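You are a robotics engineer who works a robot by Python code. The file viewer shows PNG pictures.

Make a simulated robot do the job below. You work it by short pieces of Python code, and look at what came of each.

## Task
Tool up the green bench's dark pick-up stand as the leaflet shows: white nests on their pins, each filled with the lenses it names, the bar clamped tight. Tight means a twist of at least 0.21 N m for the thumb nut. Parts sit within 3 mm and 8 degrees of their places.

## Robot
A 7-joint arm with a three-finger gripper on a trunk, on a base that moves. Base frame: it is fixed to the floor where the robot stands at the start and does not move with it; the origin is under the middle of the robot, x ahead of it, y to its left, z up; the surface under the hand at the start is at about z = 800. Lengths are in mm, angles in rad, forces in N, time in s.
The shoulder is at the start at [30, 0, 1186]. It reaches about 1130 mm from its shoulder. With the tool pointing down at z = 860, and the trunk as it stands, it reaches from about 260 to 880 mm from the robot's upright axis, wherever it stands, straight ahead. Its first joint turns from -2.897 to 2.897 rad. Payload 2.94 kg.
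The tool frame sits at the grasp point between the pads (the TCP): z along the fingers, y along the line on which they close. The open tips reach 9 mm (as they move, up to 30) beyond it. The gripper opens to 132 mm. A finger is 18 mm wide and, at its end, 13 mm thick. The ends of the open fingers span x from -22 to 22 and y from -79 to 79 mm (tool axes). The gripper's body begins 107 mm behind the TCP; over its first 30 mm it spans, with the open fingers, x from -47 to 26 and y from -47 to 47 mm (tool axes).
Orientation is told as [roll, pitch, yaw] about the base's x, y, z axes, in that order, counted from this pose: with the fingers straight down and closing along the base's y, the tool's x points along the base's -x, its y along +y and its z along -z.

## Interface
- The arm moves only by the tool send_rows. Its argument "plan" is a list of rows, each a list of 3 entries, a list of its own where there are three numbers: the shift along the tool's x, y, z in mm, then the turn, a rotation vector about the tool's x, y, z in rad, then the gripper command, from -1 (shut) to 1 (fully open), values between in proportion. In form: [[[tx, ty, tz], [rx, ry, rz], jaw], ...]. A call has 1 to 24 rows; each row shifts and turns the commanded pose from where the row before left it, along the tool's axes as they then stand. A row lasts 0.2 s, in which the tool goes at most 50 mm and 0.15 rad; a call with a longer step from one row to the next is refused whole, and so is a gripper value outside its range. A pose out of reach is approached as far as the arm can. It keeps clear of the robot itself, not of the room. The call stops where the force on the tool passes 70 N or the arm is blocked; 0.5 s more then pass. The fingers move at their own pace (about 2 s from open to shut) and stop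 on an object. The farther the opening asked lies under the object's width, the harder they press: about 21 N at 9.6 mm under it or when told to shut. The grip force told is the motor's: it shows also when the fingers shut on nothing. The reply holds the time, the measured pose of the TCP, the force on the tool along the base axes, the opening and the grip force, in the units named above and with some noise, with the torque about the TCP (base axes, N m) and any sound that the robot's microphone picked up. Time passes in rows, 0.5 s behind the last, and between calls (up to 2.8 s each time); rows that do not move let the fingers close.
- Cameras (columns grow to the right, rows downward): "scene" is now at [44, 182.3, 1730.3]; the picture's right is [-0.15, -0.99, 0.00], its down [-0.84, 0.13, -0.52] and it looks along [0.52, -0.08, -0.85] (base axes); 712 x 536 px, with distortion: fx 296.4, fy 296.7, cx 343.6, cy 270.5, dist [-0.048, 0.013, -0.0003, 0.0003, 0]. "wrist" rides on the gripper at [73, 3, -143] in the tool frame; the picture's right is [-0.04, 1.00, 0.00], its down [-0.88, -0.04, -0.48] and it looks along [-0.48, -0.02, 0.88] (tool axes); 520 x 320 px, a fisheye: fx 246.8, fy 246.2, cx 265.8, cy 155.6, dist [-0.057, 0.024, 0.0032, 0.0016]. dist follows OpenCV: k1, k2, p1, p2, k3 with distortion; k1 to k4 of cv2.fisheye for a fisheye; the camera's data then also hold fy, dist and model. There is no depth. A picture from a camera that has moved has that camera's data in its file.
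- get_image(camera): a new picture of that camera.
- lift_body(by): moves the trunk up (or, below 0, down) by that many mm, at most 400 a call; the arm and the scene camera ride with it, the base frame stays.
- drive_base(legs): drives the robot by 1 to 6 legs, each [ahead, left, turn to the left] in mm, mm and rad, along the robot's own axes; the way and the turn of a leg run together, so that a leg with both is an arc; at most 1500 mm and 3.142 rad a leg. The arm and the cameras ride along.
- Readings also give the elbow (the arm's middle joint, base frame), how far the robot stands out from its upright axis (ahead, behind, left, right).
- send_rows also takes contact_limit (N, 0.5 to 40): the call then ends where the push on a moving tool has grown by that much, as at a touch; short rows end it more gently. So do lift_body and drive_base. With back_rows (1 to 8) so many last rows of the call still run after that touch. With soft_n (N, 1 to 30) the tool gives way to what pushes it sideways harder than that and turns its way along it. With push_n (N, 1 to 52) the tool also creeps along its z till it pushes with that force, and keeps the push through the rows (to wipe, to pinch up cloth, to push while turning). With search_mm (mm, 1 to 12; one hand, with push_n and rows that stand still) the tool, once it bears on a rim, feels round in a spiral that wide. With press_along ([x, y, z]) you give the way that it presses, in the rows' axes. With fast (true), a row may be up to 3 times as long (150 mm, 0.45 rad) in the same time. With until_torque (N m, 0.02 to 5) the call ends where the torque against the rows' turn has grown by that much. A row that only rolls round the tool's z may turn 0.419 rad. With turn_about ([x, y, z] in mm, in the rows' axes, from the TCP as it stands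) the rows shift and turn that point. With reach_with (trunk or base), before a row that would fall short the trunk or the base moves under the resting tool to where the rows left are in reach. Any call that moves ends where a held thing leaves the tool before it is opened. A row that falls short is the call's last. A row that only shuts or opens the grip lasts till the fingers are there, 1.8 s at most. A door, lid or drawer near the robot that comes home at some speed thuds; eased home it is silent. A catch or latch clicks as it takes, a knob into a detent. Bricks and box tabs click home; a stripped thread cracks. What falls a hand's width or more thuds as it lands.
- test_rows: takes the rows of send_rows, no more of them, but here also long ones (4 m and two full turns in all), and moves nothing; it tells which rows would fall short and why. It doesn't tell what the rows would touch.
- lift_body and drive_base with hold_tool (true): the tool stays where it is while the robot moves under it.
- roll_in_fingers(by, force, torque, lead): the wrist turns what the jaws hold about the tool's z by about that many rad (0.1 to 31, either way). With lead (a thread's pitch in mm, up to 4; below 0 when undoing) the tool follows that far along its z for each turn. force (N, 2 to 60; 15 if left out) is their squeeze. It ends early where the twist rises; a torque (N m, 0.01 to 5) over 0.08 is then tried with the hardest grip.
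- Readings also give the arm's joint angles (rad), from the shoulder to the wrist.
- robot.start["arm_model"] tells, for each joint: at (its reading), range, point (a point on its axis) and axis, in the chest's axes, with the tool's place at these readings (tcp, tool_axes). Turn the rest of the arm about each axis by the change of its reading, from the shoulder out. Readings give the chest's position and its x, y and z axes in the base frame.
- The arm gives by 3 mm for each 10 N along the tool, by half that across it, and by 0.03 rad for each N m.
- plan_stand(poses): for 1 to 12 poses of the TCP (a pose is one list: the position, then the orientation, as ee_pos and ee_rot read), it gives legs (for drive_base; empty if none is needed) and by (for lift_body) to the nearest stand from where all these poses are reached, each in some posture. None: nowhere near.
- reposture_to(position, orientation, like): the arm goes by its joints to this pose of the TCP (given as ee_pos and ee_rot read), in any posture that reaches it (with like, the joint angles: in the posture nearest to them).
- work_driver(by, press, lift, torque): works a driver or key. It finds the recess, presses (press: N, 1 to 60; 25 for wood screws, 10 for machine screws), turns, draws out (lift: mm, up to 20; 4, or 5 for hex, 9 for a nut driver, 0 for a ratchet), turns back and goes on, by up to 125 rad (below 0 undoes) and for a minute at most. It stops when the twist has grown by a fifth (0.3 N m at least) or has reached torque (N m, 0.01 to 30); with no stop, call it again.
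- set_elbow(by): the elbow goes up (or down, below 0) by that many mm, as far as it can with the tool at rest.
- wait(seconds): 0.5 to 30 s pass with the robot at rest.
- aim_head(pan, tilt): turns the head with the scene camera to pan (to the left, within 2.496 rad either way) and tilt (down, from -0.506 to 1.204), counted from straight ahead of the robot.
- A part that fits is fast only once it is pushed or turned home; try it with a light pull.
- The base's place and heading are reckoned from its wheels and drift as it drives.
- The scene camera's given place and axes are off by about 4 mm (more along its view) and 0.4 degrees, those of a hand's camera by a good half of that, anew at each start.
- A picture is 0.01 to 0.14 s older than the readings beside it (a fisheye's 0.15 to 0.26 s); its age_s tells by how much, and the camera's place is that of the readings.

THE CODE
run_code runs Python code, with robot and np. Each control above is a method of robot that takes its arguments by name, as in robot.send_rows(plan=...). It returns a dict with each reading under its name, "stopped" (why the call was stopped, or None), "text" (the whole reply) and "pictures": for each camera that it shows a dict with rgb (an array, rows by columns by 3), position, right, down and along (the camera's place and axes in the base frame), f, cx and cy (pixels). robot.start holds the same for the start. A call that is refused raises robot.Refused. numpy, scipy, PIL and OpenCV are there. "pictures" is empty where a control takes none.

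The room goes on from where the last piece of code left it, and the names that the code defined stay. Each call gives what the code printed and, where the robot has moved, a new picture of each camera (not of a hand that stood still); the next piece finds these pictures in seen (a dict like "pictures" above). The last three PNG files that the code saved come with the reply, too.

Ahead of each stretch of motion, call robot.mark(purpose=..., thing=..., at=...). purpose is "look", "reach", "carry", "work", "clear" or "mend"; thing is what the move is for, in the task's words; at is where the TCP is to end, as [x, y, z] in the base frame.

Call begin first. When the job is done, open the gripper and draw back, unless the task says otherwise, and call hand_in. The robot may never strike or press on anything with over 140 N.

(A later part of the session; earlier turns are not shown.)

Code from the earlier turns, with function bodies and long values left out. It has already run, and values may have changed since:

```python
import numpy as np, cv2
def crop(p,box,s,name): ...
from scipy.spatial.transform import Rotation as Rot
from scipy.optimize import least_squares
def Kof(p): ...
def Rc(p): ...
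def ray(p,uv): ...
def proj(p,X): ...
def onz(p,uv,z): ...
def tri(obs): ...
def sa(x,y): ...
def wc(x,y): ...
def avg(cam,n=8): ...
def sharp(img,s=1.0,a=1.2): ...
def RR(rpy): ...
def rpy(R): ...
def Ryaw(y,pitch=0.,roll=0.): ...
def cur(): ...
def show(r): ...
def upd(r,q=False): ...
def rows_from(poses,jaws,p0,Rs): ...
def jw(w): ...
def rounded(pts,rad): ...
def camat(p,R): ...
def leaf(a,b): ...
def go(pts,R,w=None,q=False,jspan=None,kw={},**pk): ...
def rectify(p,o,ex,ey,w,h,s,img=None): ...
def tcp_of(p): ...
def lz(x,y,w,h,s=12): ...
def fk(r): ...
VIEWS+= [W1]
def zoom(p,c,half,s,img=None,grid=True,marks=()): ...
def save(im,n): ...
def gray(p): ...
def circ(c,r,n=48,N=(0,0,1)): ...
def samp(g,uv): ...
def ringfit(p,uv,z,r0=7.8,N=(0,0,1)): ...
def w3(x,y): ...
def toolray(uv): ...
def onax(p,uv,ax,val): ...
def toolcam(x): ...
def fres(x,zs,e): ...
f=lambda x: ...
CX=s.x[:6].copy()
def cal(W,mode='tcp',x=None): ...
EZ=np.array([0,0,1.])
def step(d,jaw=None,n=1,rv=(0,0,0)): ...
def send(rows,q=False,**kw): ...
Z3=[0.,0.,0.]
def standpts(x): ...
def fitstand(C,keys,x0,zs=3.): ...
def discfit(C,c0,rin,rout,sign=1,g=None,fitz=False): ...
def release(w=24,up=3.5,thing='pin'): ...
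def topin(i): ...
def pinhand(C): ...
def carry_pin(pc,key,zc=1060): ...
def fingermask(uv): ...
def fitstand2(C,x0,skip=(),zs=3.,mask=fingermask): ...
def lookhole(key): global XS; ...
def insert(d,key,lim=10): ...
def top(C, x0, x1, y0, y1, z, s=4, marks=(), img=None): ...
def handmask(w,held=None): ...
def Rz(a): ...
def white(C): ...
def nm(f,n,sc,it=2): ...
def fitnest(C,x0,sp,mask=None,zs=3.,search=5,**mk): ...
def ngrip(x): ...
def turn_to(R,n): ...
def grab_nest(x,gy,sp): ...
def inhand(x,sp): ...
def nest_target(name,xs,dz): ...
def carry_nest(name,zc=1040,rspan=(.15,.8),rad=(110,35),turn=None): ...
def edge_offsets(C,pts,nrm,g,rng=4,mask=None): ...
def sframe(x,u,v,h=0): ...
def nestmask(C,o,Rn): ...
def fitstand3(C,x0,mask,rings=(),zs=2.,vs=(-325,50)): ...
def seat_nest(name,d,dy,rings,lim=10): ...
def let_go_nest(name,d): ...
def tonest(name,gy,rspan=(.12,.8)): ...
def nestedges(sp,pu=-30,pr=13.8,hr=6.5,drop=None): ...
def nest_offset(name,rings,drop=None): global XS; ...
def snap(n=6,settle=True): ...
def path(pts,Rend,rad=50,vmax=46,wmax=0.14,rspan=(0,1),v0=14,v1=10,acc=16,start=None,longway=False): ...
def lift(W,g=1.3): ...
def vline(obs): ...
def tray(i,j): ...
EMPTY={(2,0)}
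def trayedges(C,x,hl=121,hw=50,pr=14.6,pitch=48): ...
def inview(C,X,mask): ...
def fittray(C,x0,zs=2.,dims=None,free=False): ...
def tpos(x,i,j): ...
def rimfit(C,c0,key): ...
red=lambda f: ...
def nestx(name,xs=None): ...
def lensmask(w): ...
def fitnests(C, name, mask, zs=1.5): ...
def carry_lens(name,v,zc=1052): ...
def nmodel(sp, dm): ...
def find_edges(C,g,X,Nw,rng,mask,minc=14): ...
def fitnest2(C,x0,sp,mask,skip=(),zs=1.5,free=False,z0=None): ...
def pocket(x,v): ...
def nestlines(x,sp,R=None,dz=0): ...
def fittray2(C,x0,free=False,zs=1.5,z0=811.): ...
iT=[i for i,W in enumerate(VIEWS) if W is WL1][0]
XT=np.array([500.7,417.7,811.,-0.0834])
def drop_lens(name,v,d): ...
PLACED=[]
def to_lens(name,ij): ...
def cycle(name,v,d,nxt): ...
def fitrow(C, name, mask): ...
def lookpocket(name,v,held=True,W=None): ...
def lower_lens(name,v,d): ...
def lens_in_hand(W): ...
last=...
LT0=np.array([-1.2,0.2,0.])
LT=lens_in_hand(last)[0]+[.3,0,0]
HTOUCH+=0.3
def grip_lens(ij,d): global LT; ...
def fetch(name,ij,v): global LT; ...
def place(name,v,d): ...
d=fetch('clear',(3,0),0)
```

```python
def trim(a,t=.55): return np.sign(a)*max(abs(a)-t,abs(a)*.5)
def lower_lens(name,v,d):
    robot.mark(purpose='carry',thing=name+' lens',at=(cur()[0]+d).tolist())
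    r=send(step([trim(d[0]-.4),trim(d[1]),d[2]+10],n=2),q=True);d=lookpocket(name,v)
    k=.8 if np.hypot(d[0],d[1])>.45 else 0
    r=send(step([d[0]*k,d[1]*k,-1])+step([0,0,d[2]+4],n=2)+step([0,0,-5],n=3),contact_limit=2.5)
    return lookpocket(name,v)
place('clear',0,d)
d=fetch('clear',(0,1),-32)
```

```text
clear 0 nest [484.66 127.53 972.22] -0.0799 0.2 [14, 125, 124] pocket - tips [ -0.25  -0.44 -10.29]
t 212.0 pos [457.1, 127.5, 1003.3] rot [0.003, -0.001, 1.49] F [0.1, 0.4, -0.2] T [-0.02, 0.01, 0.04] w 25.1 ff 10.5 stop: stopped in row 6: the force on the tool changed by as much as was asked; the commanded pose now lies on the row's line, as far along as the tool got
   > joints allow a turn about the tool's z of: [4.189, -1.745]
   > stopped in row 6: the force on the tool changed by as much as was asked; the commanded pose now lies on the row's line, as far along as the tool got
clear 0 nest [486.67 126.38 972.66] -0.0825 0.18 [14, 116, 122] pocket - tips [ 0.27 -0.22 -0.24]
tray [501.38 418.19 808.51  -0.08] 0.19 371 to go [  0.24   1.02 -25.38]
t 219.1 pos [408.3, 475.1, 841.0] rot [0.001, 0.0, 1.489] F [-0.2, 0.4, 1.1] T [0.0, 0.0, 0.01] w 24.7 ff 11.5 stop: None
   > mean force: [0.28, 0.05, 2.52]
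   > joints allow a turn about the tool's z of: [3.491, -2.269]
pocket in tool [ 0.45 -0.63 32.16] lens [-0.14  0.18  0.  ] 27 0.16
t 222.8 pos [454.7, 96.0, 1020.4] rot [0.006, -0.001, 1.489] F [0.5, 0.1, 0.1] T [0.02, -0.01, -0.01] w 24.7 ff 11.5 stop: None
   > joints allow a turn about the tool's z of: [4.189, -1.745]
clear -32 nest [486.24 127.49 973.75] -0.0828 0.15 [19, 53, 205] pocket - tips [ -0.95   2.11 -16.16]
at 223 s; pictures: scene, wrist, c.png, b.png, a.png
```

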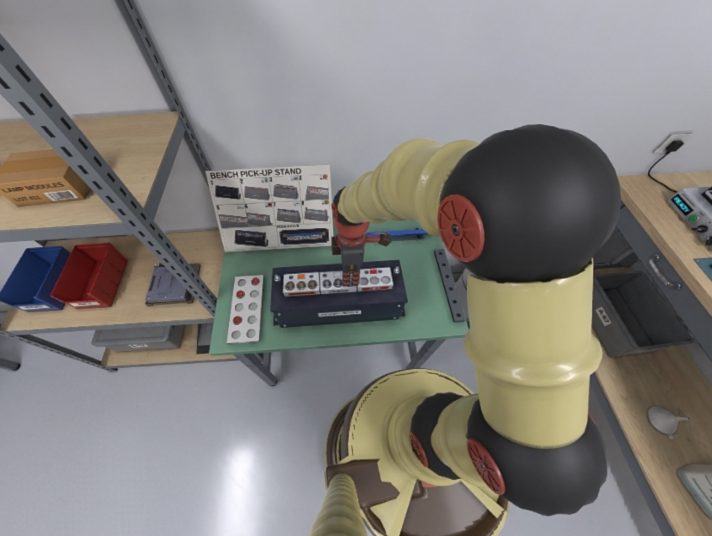

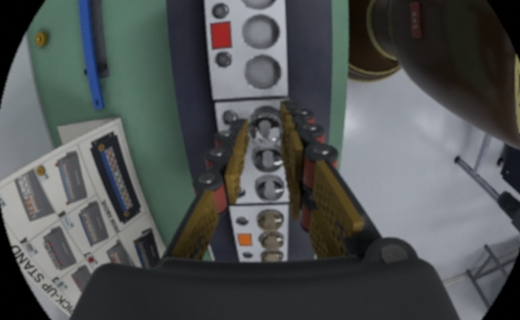

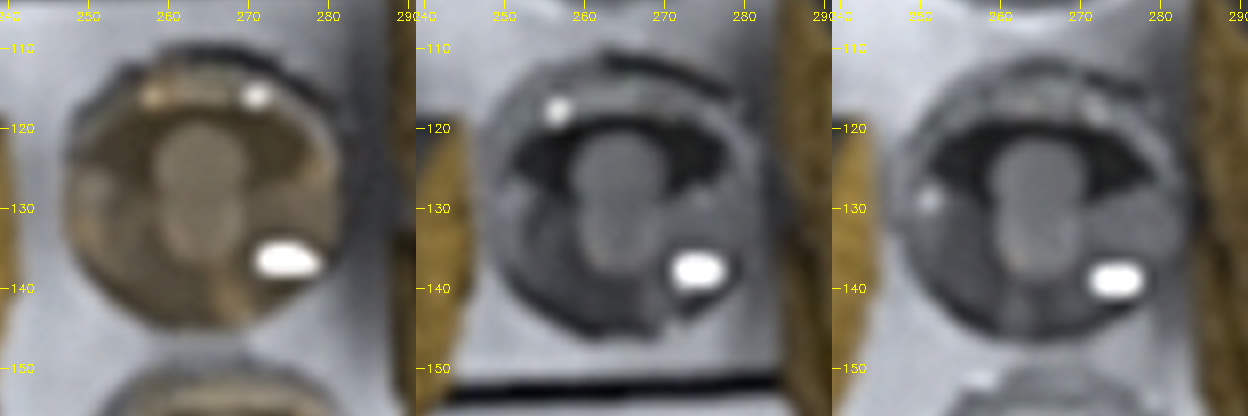

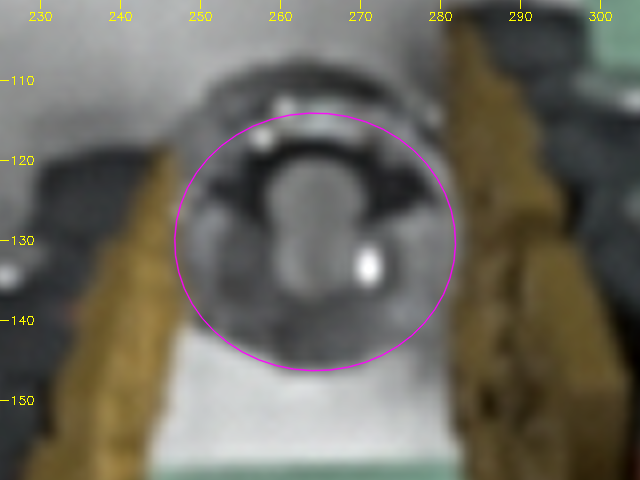

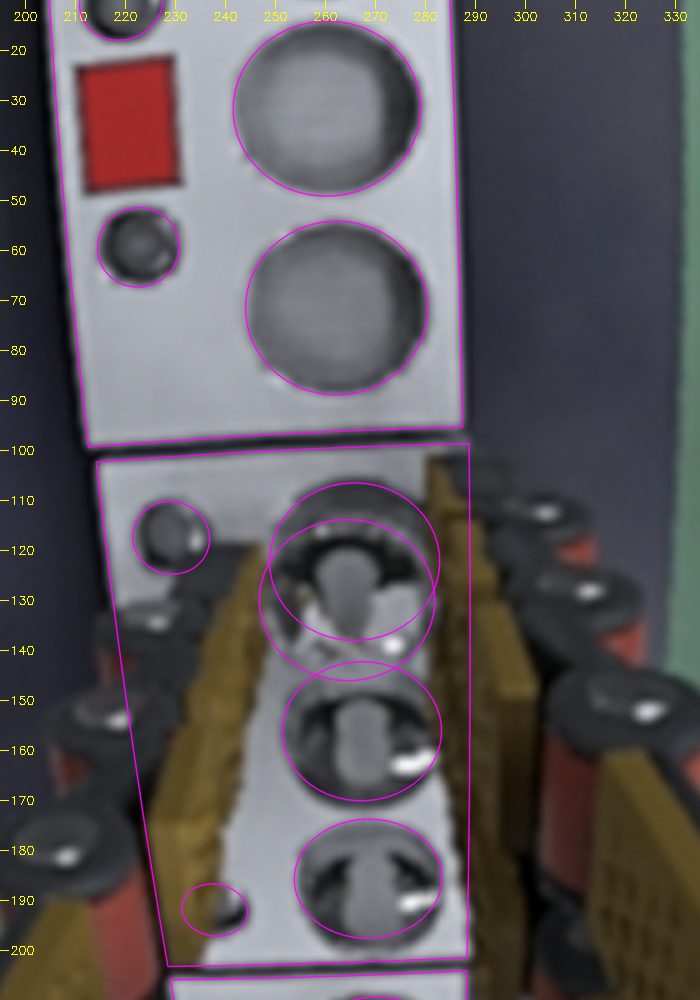

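```python
HTOUCH+=0.3
place('clear',-32,d)
d=fetch('red',(1,1),32)
```

```text
clear -32 nest [485.64 127.4  972.04] -0.0792 0.16 [22, 57, 193] pocket - tips [ -0.51  -0.61 -10.16]
t 226.4 pos [455.0, 98.5, 1004.7] rot [0.007, -0.003, 1.489] F [0.6, -0.3, -0.6] T [0.05, -0.01, 0.01] w 24.7 ff 10.9 stop: stopped in row 6: the force on the tool changed by as much as was asked; the commanded pose now lies on the row's line, as far along as the tool got
   > joints allow a turn about the tool's z of: [4.189, -1.745]
   > stopped in row 6: the force on the tool changed by as much as was asked; the commanded pose now lies on the row's line, as far along as the tool got
clear -32 nest [487.4  128.13 973.73] -0.0821 0.17 [28, 52, 189] pocket - tips [ 0.47  0.03 -0.67]
tray [500.84 418.99 809.63  -0.08] 0.16 363 to go [ -0.03   1.3  -22.05]
t 233.4 pos [457.5, 467.8, 842.4] rot [-0.002, -0.005, 1.488] F [1.2, 0.3, 0.3] T [-0.02, 0.03, 0.0] w 24.9 ff 12.0 stop: None
   > mean force: [0.0, 0.09, 0.23]
   > joints allow a turn about the tool's z of: [3.665, -2.269]
pocket in tool [-1.54  1.02 32.94] lens [-1.77  0.23  0.  ] 30 0.06
t 237.1 pos [453.9, 53.3, 1024.3] rot [-0.005, 0.001, 1.491] F [-0.2, -0.4, -0.5] T [-0.03, -0.01, -0.01] w 24.9 ff 11.3 stop: None
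   > joints allow a turn about the tool's z of: [4.363, -1.571]
red 32 nest [479.99  20.56 973.55] -0.0761 0.22 [0, 0, 196] pocket - tips [ -1.54   0.22 -20.15]
at 238 s; pictures: scene, wrist, c.png, b.png, a.png
```

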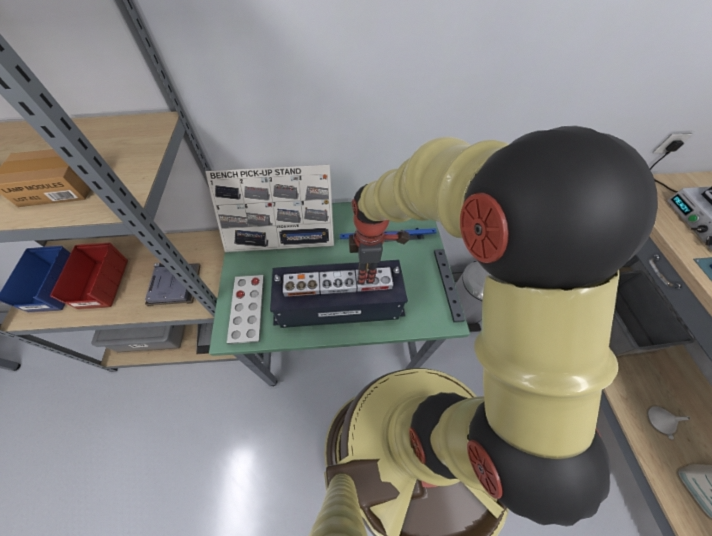

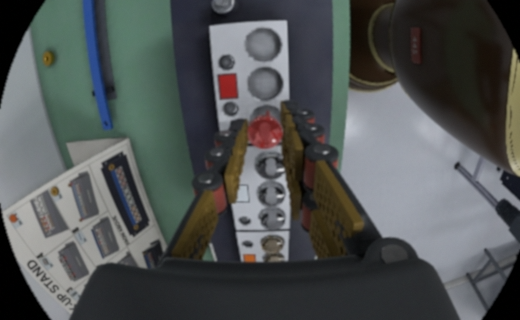

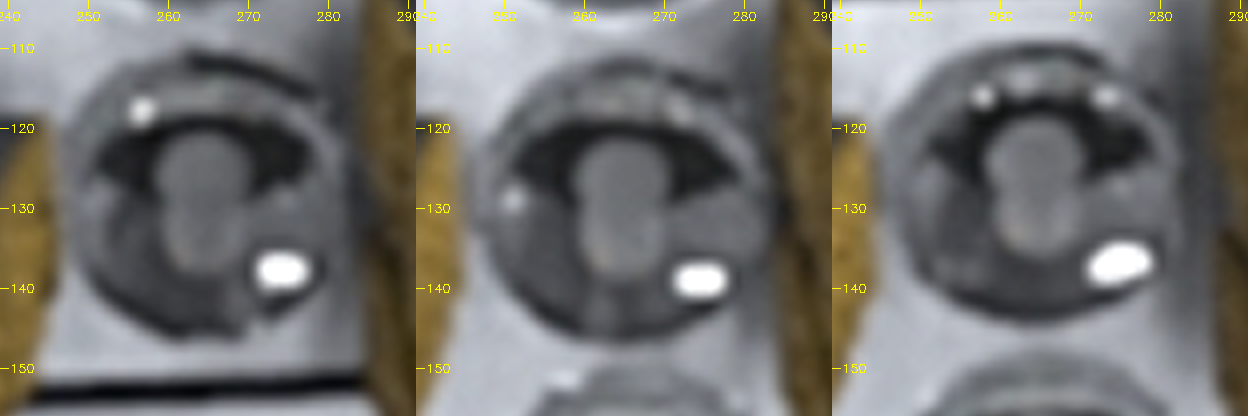

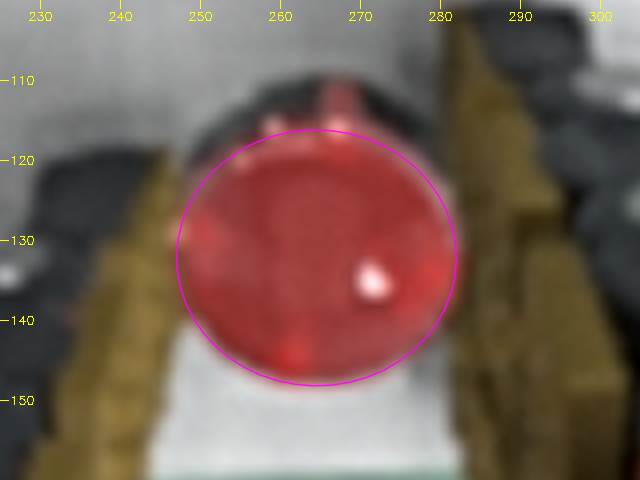

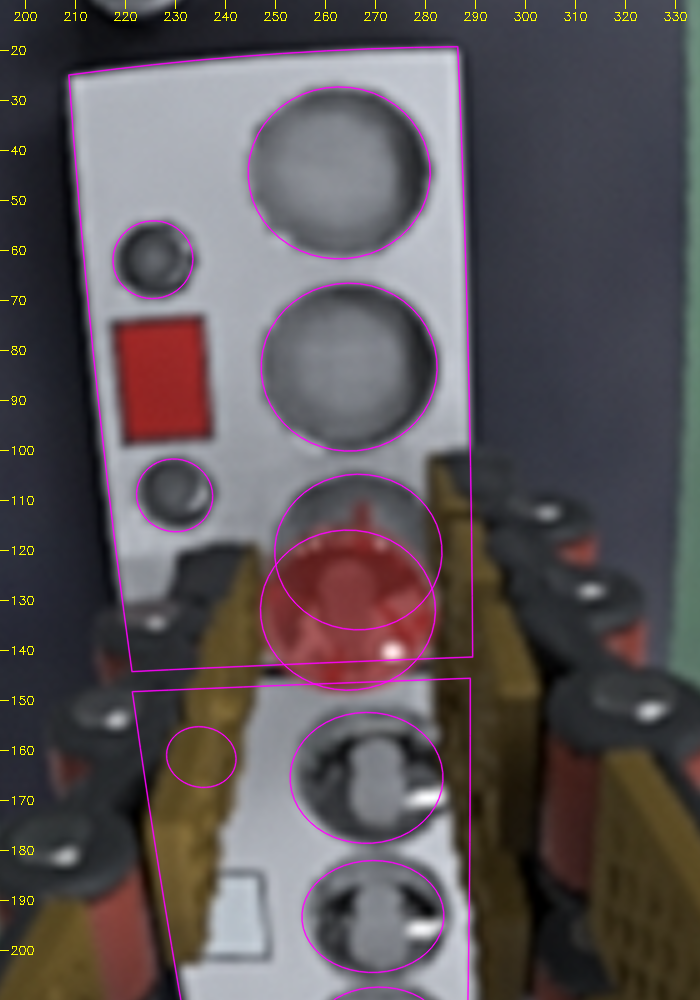

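```python
place('red',32,d)
d=fetch('red',(3,1),0)
```

```text
red 32 nest [478.75  19.7  975.06] -0.0781 0.22 [0, 6, 189] pocket - tips [ 0.38 -0.58 -9.64]
t 240.7 pos [451.5, 52.7, 1003.6] rot [-0.002, 0.002, 1.489] F [-0.1, -0.2, 0.5] T [0.0, -0.01, -0.01] w 24.9 ff 11.4 stop: stopped in row 6: the force on the tool changed by as much as was asked; the commanded pose now lies on the row's line, as far along as the tool got
   > joints allow a turn about the tool's z of: [4.363, -1.571]
   > stopped in row 6: the force on the tool changed by as much as was asked; the commanded pose now lies on the row's line, as far along as the tool got
red 32 nest [478.37  18.4  973.41] -0.0836 0.2 [0, 22, 184] pocket - tips [ 1.24 -0.13 -0.39]
tray [500.29 418.88 809.28  -0.08] 0.17 382 to go [  0.04  -0.3  -22.09]
t 248.3 pos [552.2, 462.7, 841.0] rot [0.0, 0.003, 1.489] F [-0.9, 0.6, 2.2] T [-0.02, 0.06, 0.03] w 24.7 ff 10.4 stop: None
   > mean force: [-0.19, -0.03, 2.4]
   > joints allow a turn about the tool's z of: [3.665, -2.094]
pocket in tool [ 0.23 -0.14 32.15] lens [-0.58  0.21  0.  ] 26 0.08
t 252.2 pos [450.5, 19.9, 1020.8] rot [-0.002, 0.003, 1.489] F [-0.2, 0.0, 0.1] T [-0.02, -0.02, 0.01] w 24.7 ff 10.1 stop: None
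   > joints allow a turn about the tool's z of: [4.363, -1.571]
red 0 nest [478.88  20.3  973.05] -0.0783 0.2 [0, 15, 123] pocket - tips [ -1.5    2.54 -17.35]
at 253 s; pictures: scene, wrist, c.png, b.png, a.png
```

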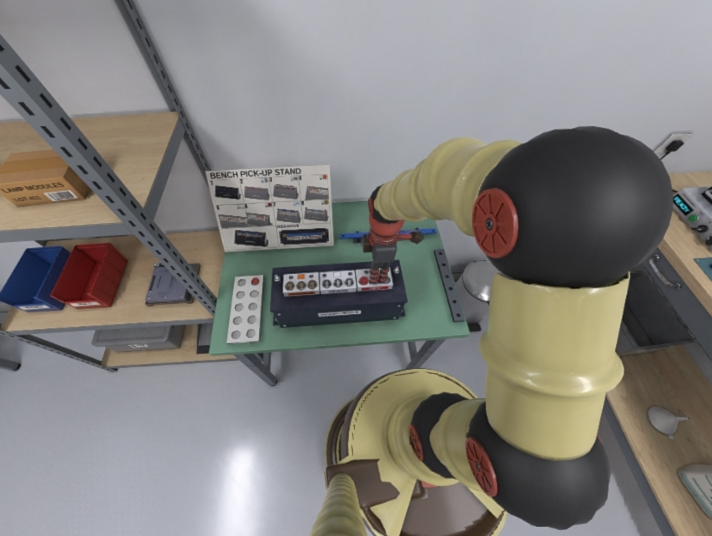

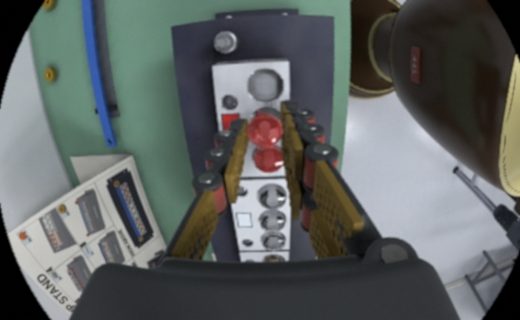

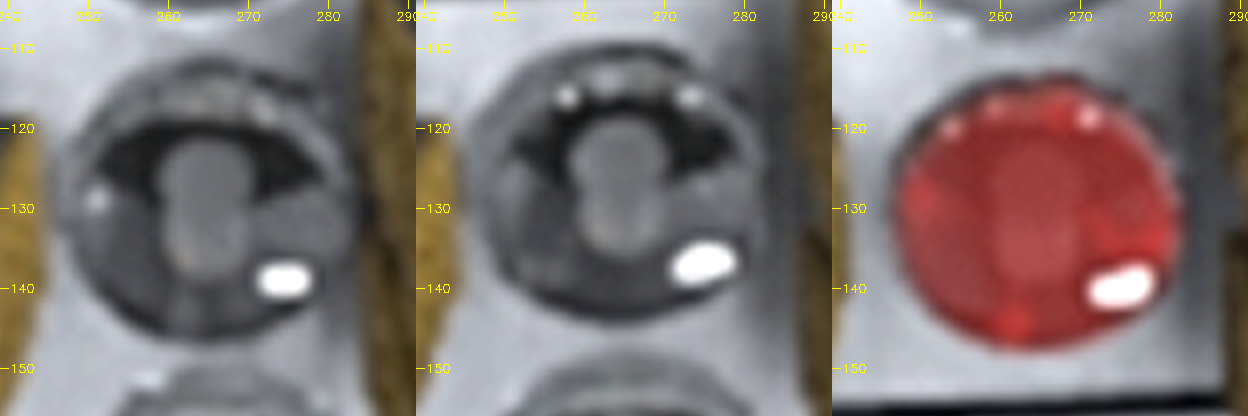

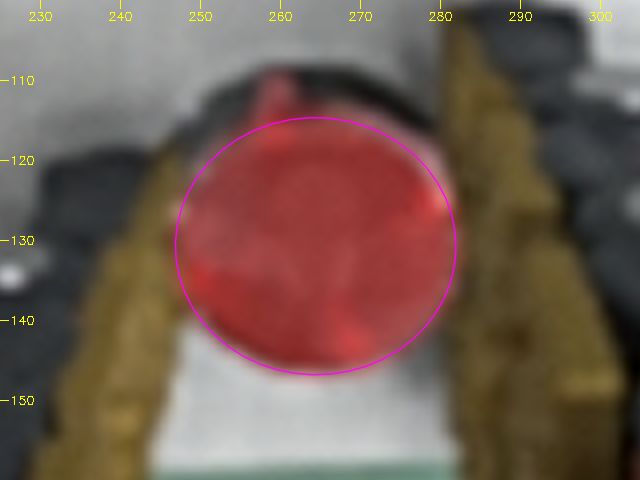

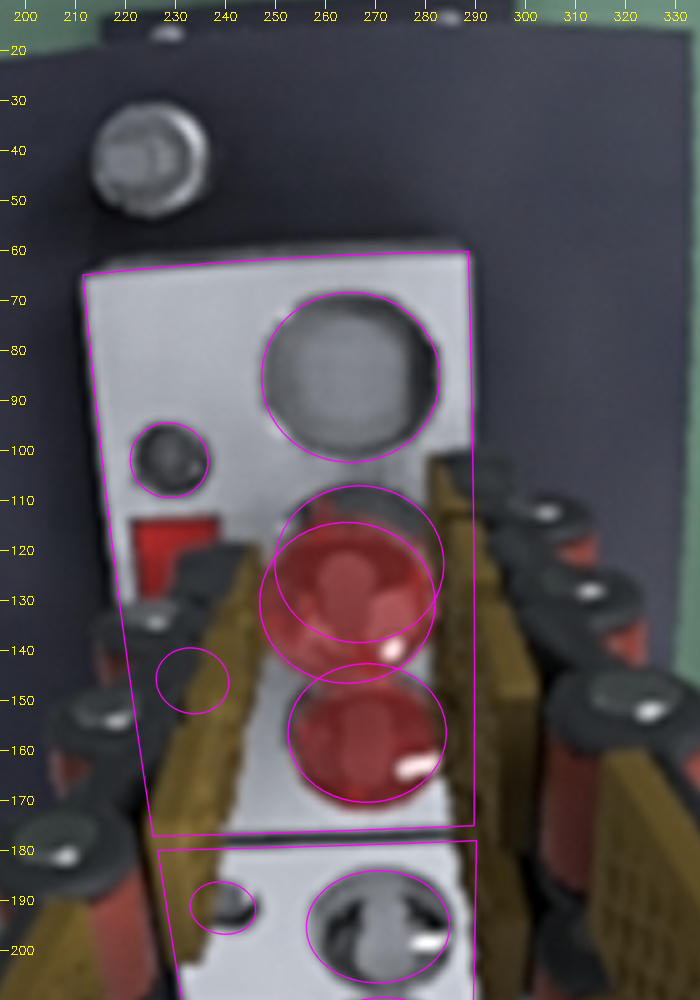

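```python
place('red',0,d)
d=fetch('red',(4,0),-32)
```

```text
red 0 nest [479.78  19.58 974.15] -0.0774 0.25 [0, 14, 125] pocket - tips [  0.49   0.39 -10.25]
t 255.8 pos [448.6, 23.3, 1004.3] rot [-0.002, 0.003, 1.489] F [-0.8, -0.4, 1.4] T [0.04, -0.05, -0.03] w 24.7 ff 9.9 stop: stopped in row 6: the force on the tool changed by as much as was asked; the commanded pose now lies on the row's line, as far along as the tool got
   > joints allow a turn about the tool's z of: [4.363, -1.571]
   > stopped in row 6: the force on the tool changed by as much as was asked; the commanded pose now lies on the row's line, as far along as the tool got
red 0 nest [478.92  21.08 973.96] -0.0788 0.22 [0, 15, 123] pocket - tips [ 0.63 -0.16  0.16]
tray [501.1  419.84 809.41  -0.08] 0.23 340 to go [  1.59   2.56 -23.78]
t 263.2 pos [594.6, 410.1, 842.7] rot [0.001, -0.001, 1.489] F [-0.5, 0.8, 0.7] T [0.03, 0.04, 0.0] w 25.5 ff 10.8 stop: None
   > mean force: [0.27, -0.15, 0.28]
   > joints allow a turn about the tool's z of: [3.84, -2.094]
pocket in tool [-0.7  -0.75 32.47] lens [-0.16  0.11  0.  ] 29 0.3
t 267.6 pos [448.9, -10.6, 1018.5] rot [0.001, -0.001, 1.489] F [-0.7, -0.1, 0.2] T [0.06, 0.01, 0.0] w 25.5 ff 9.9 stop: None
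   > joints allow a turn about the tool's z of: [4.538, -1.396]
red -32 nest [479.71  19.15 973.32] -0.081 0.13 [0, 26, 53] pocket - tips [ -1.44   0.27 -14.38]
at 268 s; pictures: scene, wrist, c.png, b.png, a.png
```

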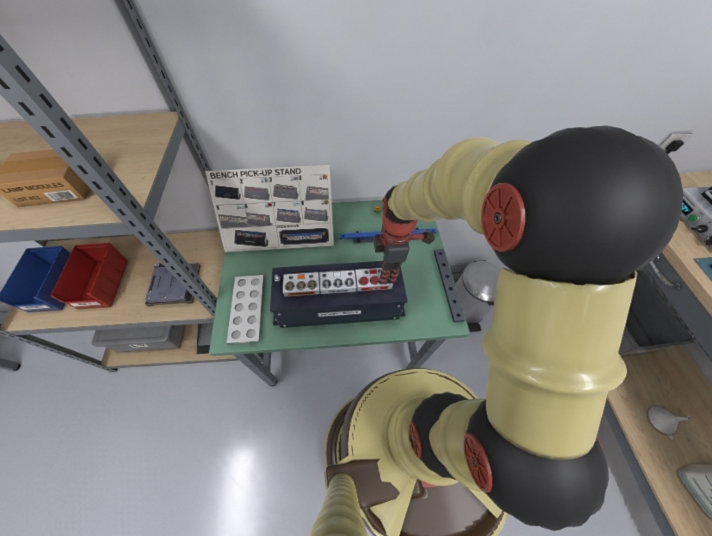

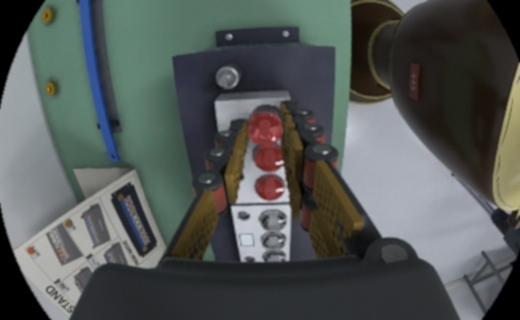

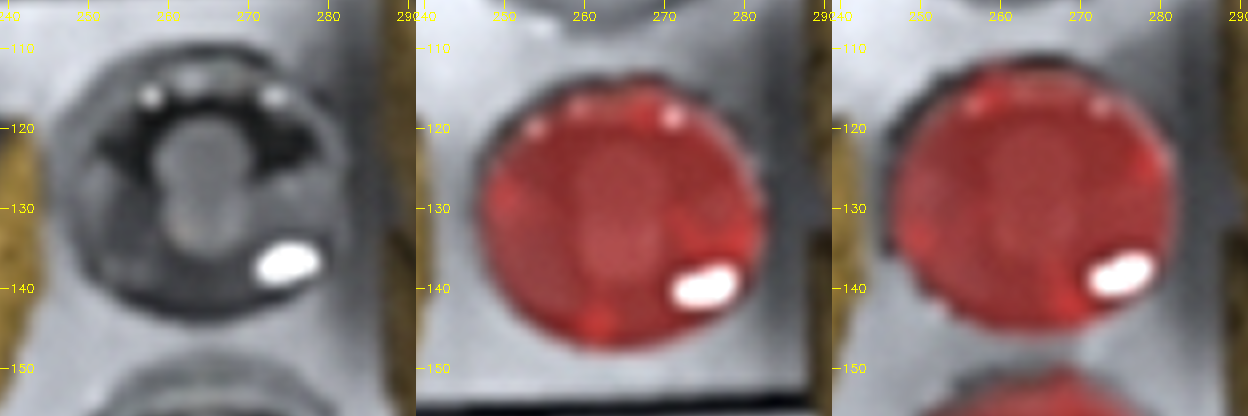

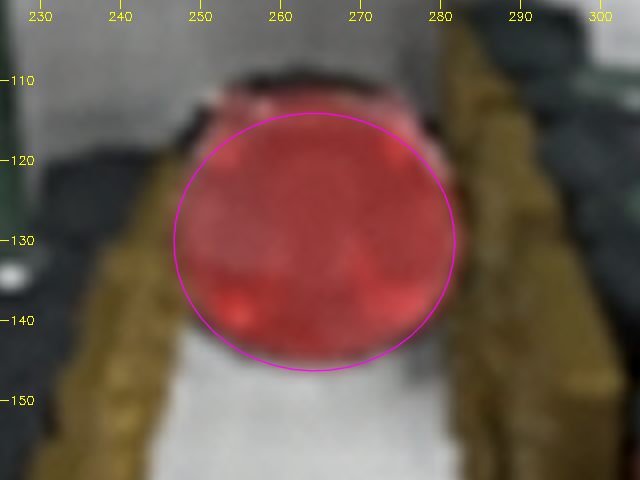

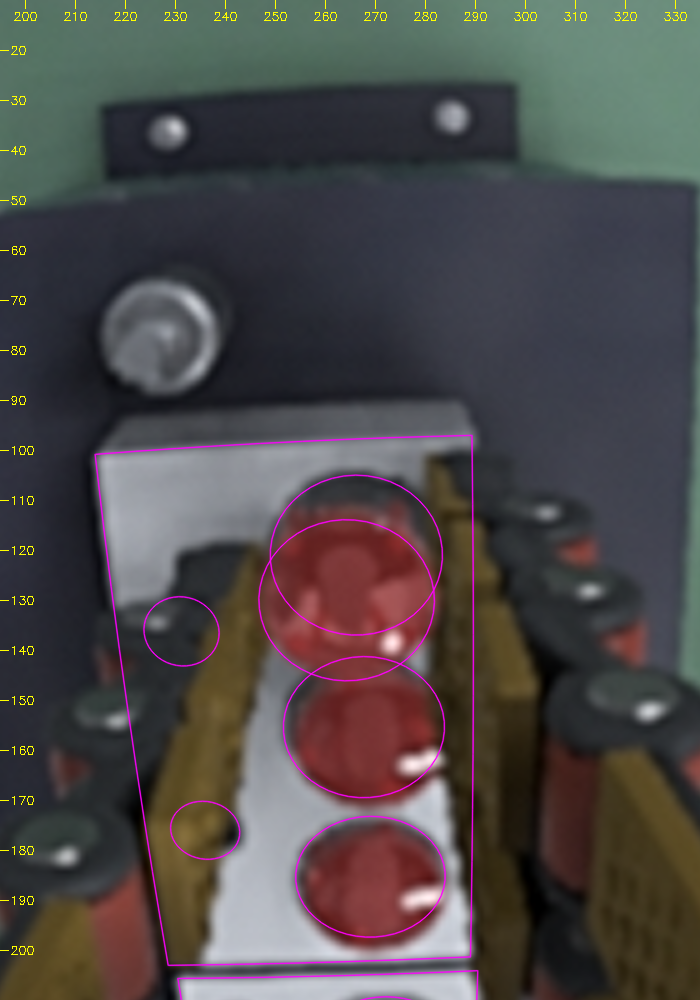

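```python
def redfit(W):
    T=dict(W);T.update({k:toolcam(CX)[k] for k in('position','right','down','along')});g=-(W['f32'][...,0]-W['f32'][...,1])
    a=np.radians(np.linspace(180-50,180+50,31));dirs=np.c_[np.cos(a),np.sin(a),0*a];c0=np.array([-0.,0.2,25.5])
    for rng in(3.2,1.8):
        uv,ok=find_edges(T,g,c0+13*dirs,dirs,rng,np.zeros((320,520),np.uint8));X=onz(T,uv[ok],25.5)
        s=least_squares(lambda y:np.r_[(np.hypot(X[:,0]-y[0],X[:,1]-y[1])-13)/.2,(y[1]-.2)/.1],c0[:2],loss='soft_l1');c0[:2]=s.x
    return c0[:2]
G=[W for W in VIEWS[iT:] if 24<W['width']<26 and W['tcp'][0][2]<850][-3:]
for W in G: print(redfit(W),lens_in_hand(W)[0])
off=np.mean([lens_in_hand(W)[0][:2]-redfit(W) for W in G[:2]],0)
LT=np.r_[redfit(G[2])+off+[.2,0],0];print(LT)
d=lookpocket('red',-32,W=VIEWS[-1])
d=lower_lens('red',-32,d)
```

```text
[-1.66  0.37] [-1.77  0.23  0.  ]
[-0.53  0.45] [-0.58  0.21  0.  ]
[0.67 0.32] [-0.16  0.11  0.  ]
[0.79 0.13 0.  ]
red -32 nest [479.71  19.15 973.32] -0.081 0.13 [0, 26, 53] pocket - tips [ -1.35   1.02 -14.38]
red -32 nest [479.84  19.89 972.69] -0.08 0.12 [0, 28, 48] pocket - tips [ -0.9    0.62 -10.61]
t 272.0 pos [447.9, -8.7, 1003.1] rot [-0.001, -0.001, 1.489] F [0.9, -0.7, 1.0] T [0.0, 0.0, 0.0] w 25.5 ff 10.9 stop: stopped in row 6: the force on the tool changed by as much as was asked; the commanded pose now lies on the row's line, as far along as the tool got
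   > joints allow a turn about the tool's z of: [4.538, -1.396]
   > stopped in row 6: the force on the tool changed by as much as was asked; the commanded pose now lies on the row's line, as far along as the tool got
red -32 nest [479.92  20.06 972.03] -0.0815 0.09 [0, 29, 46] pocket - tips [-0.22  0.05 -0.57]
at 272 s; pictures: scene, wrist, a.png
```

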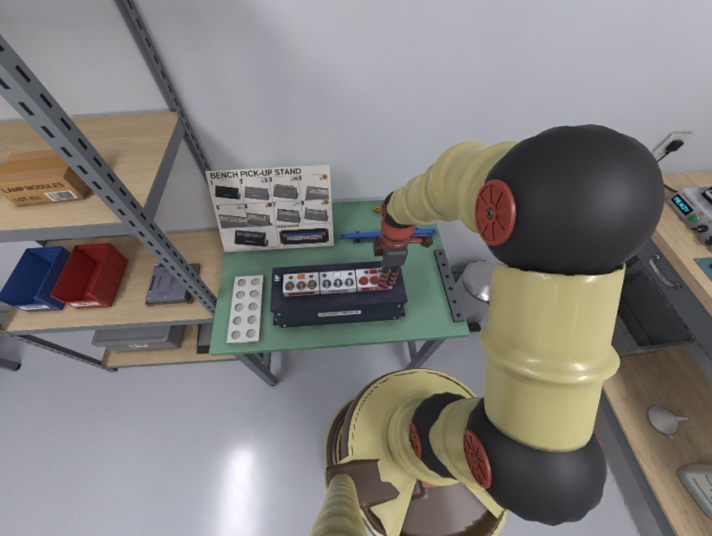

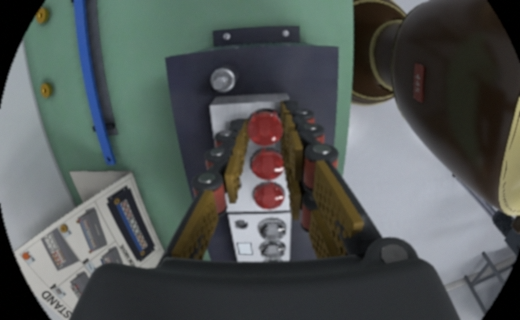

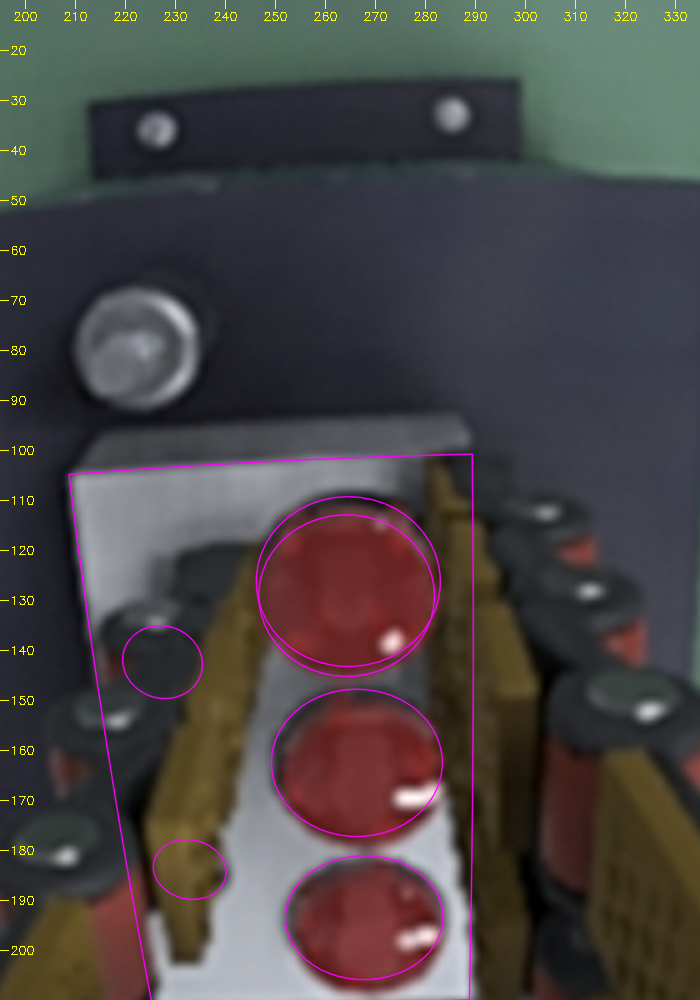

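```python
c=[cal(W) for W in VIEWS]
save(np.vstack([zoom(VIEWS[30],(165,195),(145,60),5),zoom(VIEWS[25],(350,210),(145,60),5)]),'a.png')
save(np.hstack([zoom(VIEWS[-1],(80,90),(60,88),6),zoom(VIEWS[32],(432,175),(55,88),6)]),'b.png')
```

```text
at 272 s; pictures: a.png, b.png
```

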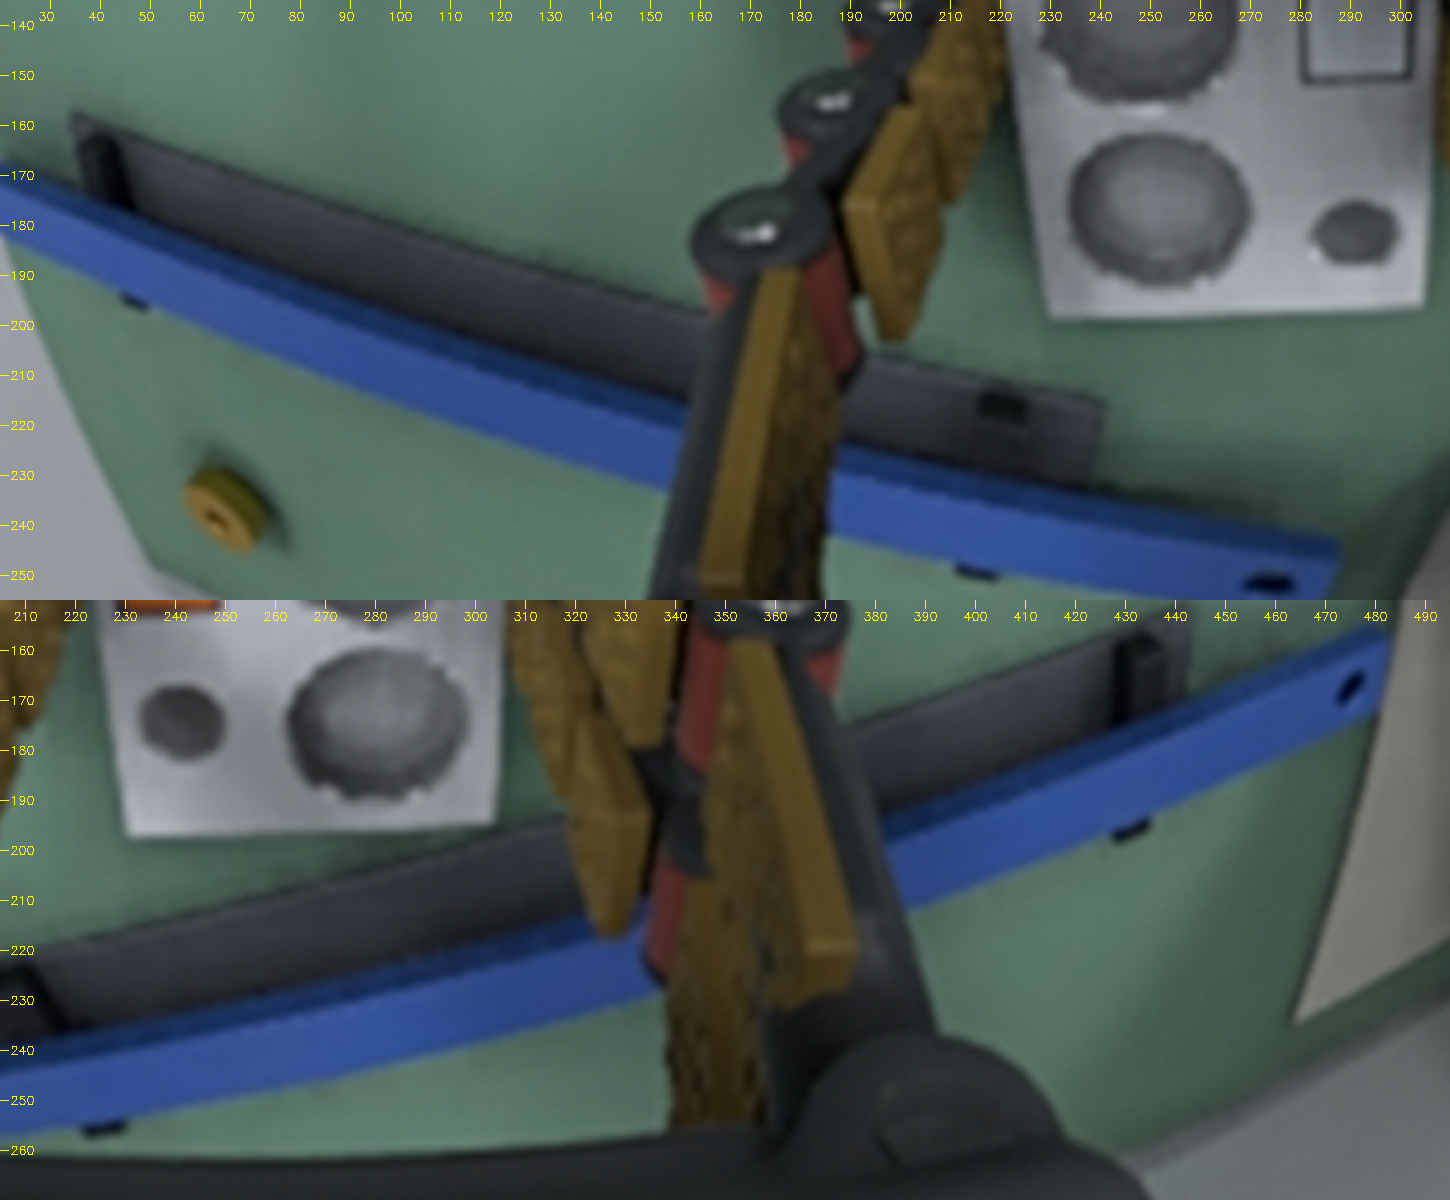

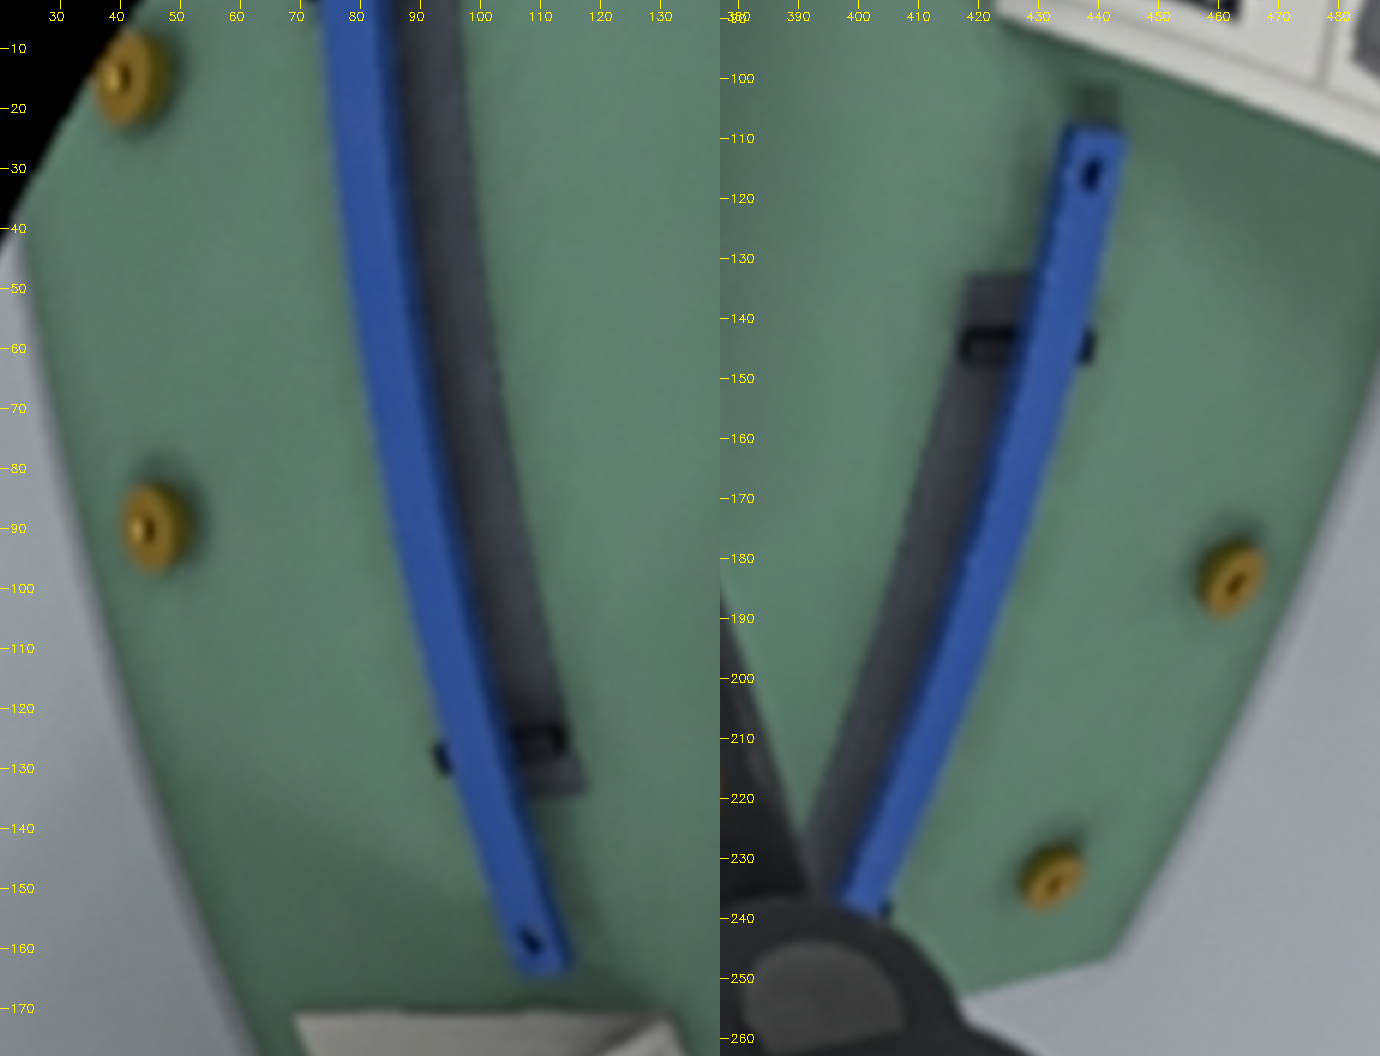

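```python
BLh,e=tri([(c[30],(273.6,251.6)),(c[25],(475.2,167.6)),(c[-1],(108.3,158.7)),(c[32],(438.9,116)),(c[21],(499.6,186.3))]);print('left hole',BLh,e)
N1,e=tri([(c[-1],(40,15)),(c[30],(63.3,238.2)),(c[32],(432.8,234.3))]);print('nut right',N1,e)
N2,e=tri([(c[-1],(44.2,90.2)),(c[32],(462.5,184.3)),(c[1],w3(708,634))]);print('nut left',N2,e)
save(np.vstack([top(c[i],690,775,-330,110,BLh[2],3) for i in(24,29,30,21)]),'a.png')
save(np.hstack([zoom(VIEWS[29],(38,156),16,14),zoom(VIEWS[29],(277,219),16,14),zoom(VIEWS[30],(65,237),16,14)]),'b.png')
```

```text
left hole [743.4   68.92 822.06] [array([-1. , -0.2]), array([ 0.1, -0.3]), array([-0.2,  0.1]), array([ 0.1, -0.4]), array([ 0.2, -0.3])]
nut right [ 827.51 -234.83  815.36] [array([-0.2, -0.1]), array([-0.1,  0.4]), array([-0.3, -0.3])]
nut left [865.21 -94.49 815.35] [array([ 0.1, -0.4]), array([-0.3,  0.1]), array([0.4, 0.4])]
at 272 s; pictures: a.png, b.png
```

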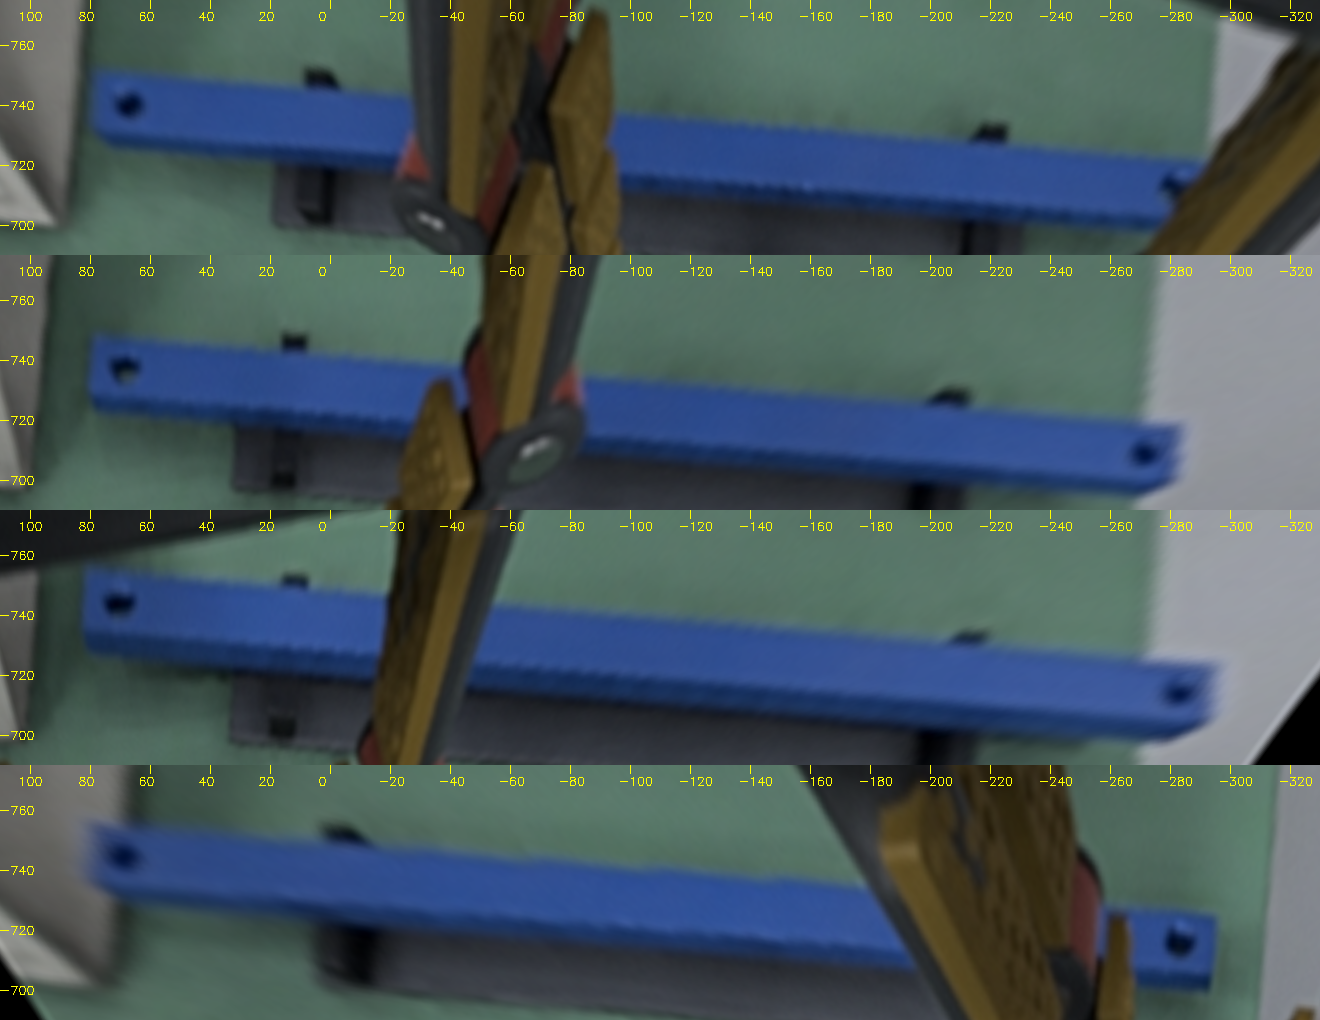

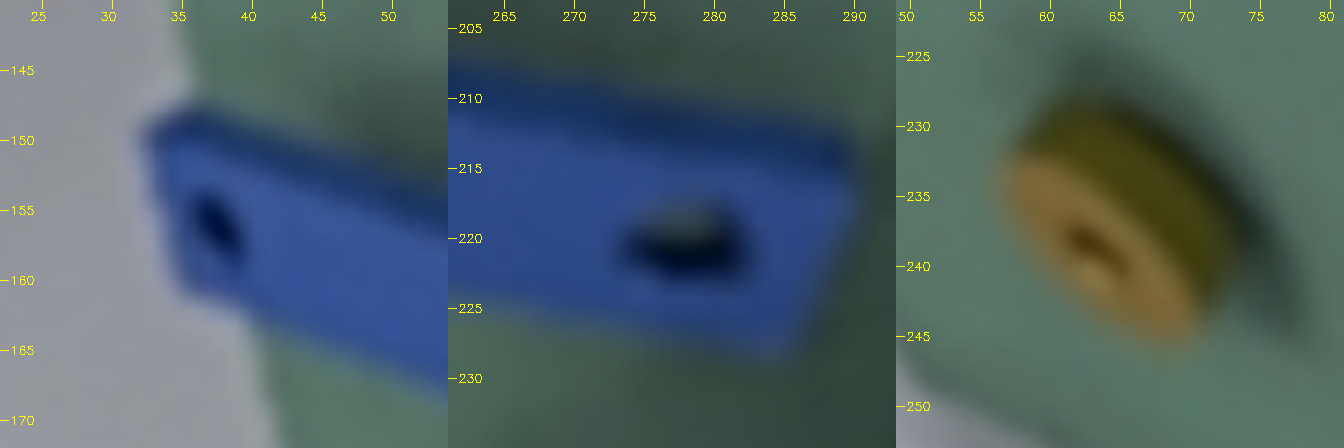

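```python
drop_lens('red',-32,d);save(np.hstack(PLACED[-3:]),'c.png')
BY=-0.0835;BEY=Rz(BY)[:,1];BEX=Rz(BY)[:,0]
BRh=np.array([714.,-285.,821.]);RB=Ryaw(BY-np.pi/2)
t=BRh+BEY*124+EZ*68;p=cur()[0]
robot.mark(purpose='reach',thing='bar',at=(t-EZ*42).tolist())
rv=Rot.from_matrix(cur()[1].T@RB).as_rotvec();lw=rv[2]<0
pk=dict(rad=[25,100],rspan=(.08,.85),v0=9,v1=7,acc=14,wmax=0.2,longway=lw)
pts=[[p[0],p[1],1050],[t[0],t[1],1040],t];ps=path(pts,RB,**pk);print(len(ps),lw,[round(rpy(Q)[2],2) for q,Q in ps])
tr=robot.test_rows(plan=rows_from(ps,[0]*len(ps),*cur()))['text'];print(tr)
assert len(ps)<=24 and 'every row' in tr
r=go(pts,RB,kw=dict(fast=True),**pk)
W=snap(8);WB1=W;C=cal(W)
save(zoom(C,(265,130),(70,128),4),'a.png');save(top(C,690,760,-310,-40,821,4),'b.png')
```

```text
21 False [np.float64(1.49), np.float64(1.46), np.float64(1.27), np.float64(1.08), np.float64(0.89), np.float64(0.69), np.float64(0.5), np.float64(0.31), np.float64(0.11), np.float64(-0.08), np.float64(-0.27), np.float64(-0.46), np.float64(-0.66), np.float64(-0.85), np.float64(-1.04), np.float64(-1.23), np.float64(-1.43), np.float64(-1.62), np.float64(-1.65), np.float64(-1.65), np.float64(-1.65)]
every row is in reach
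t 278.5 pos [724.4, -161.4, 887.1] rot [-0.001, 0.006, -1.651] F [-0.3, 0.0, 0.0] T [0.01, -0.01, 0.01] w 35.3 ff 0.0 stop: None
   > joints allow a turn about the tool's z of: [1.571, -4.363]
at 279 s; pictures: scene, wrist, c.png, a.png, b.png
```

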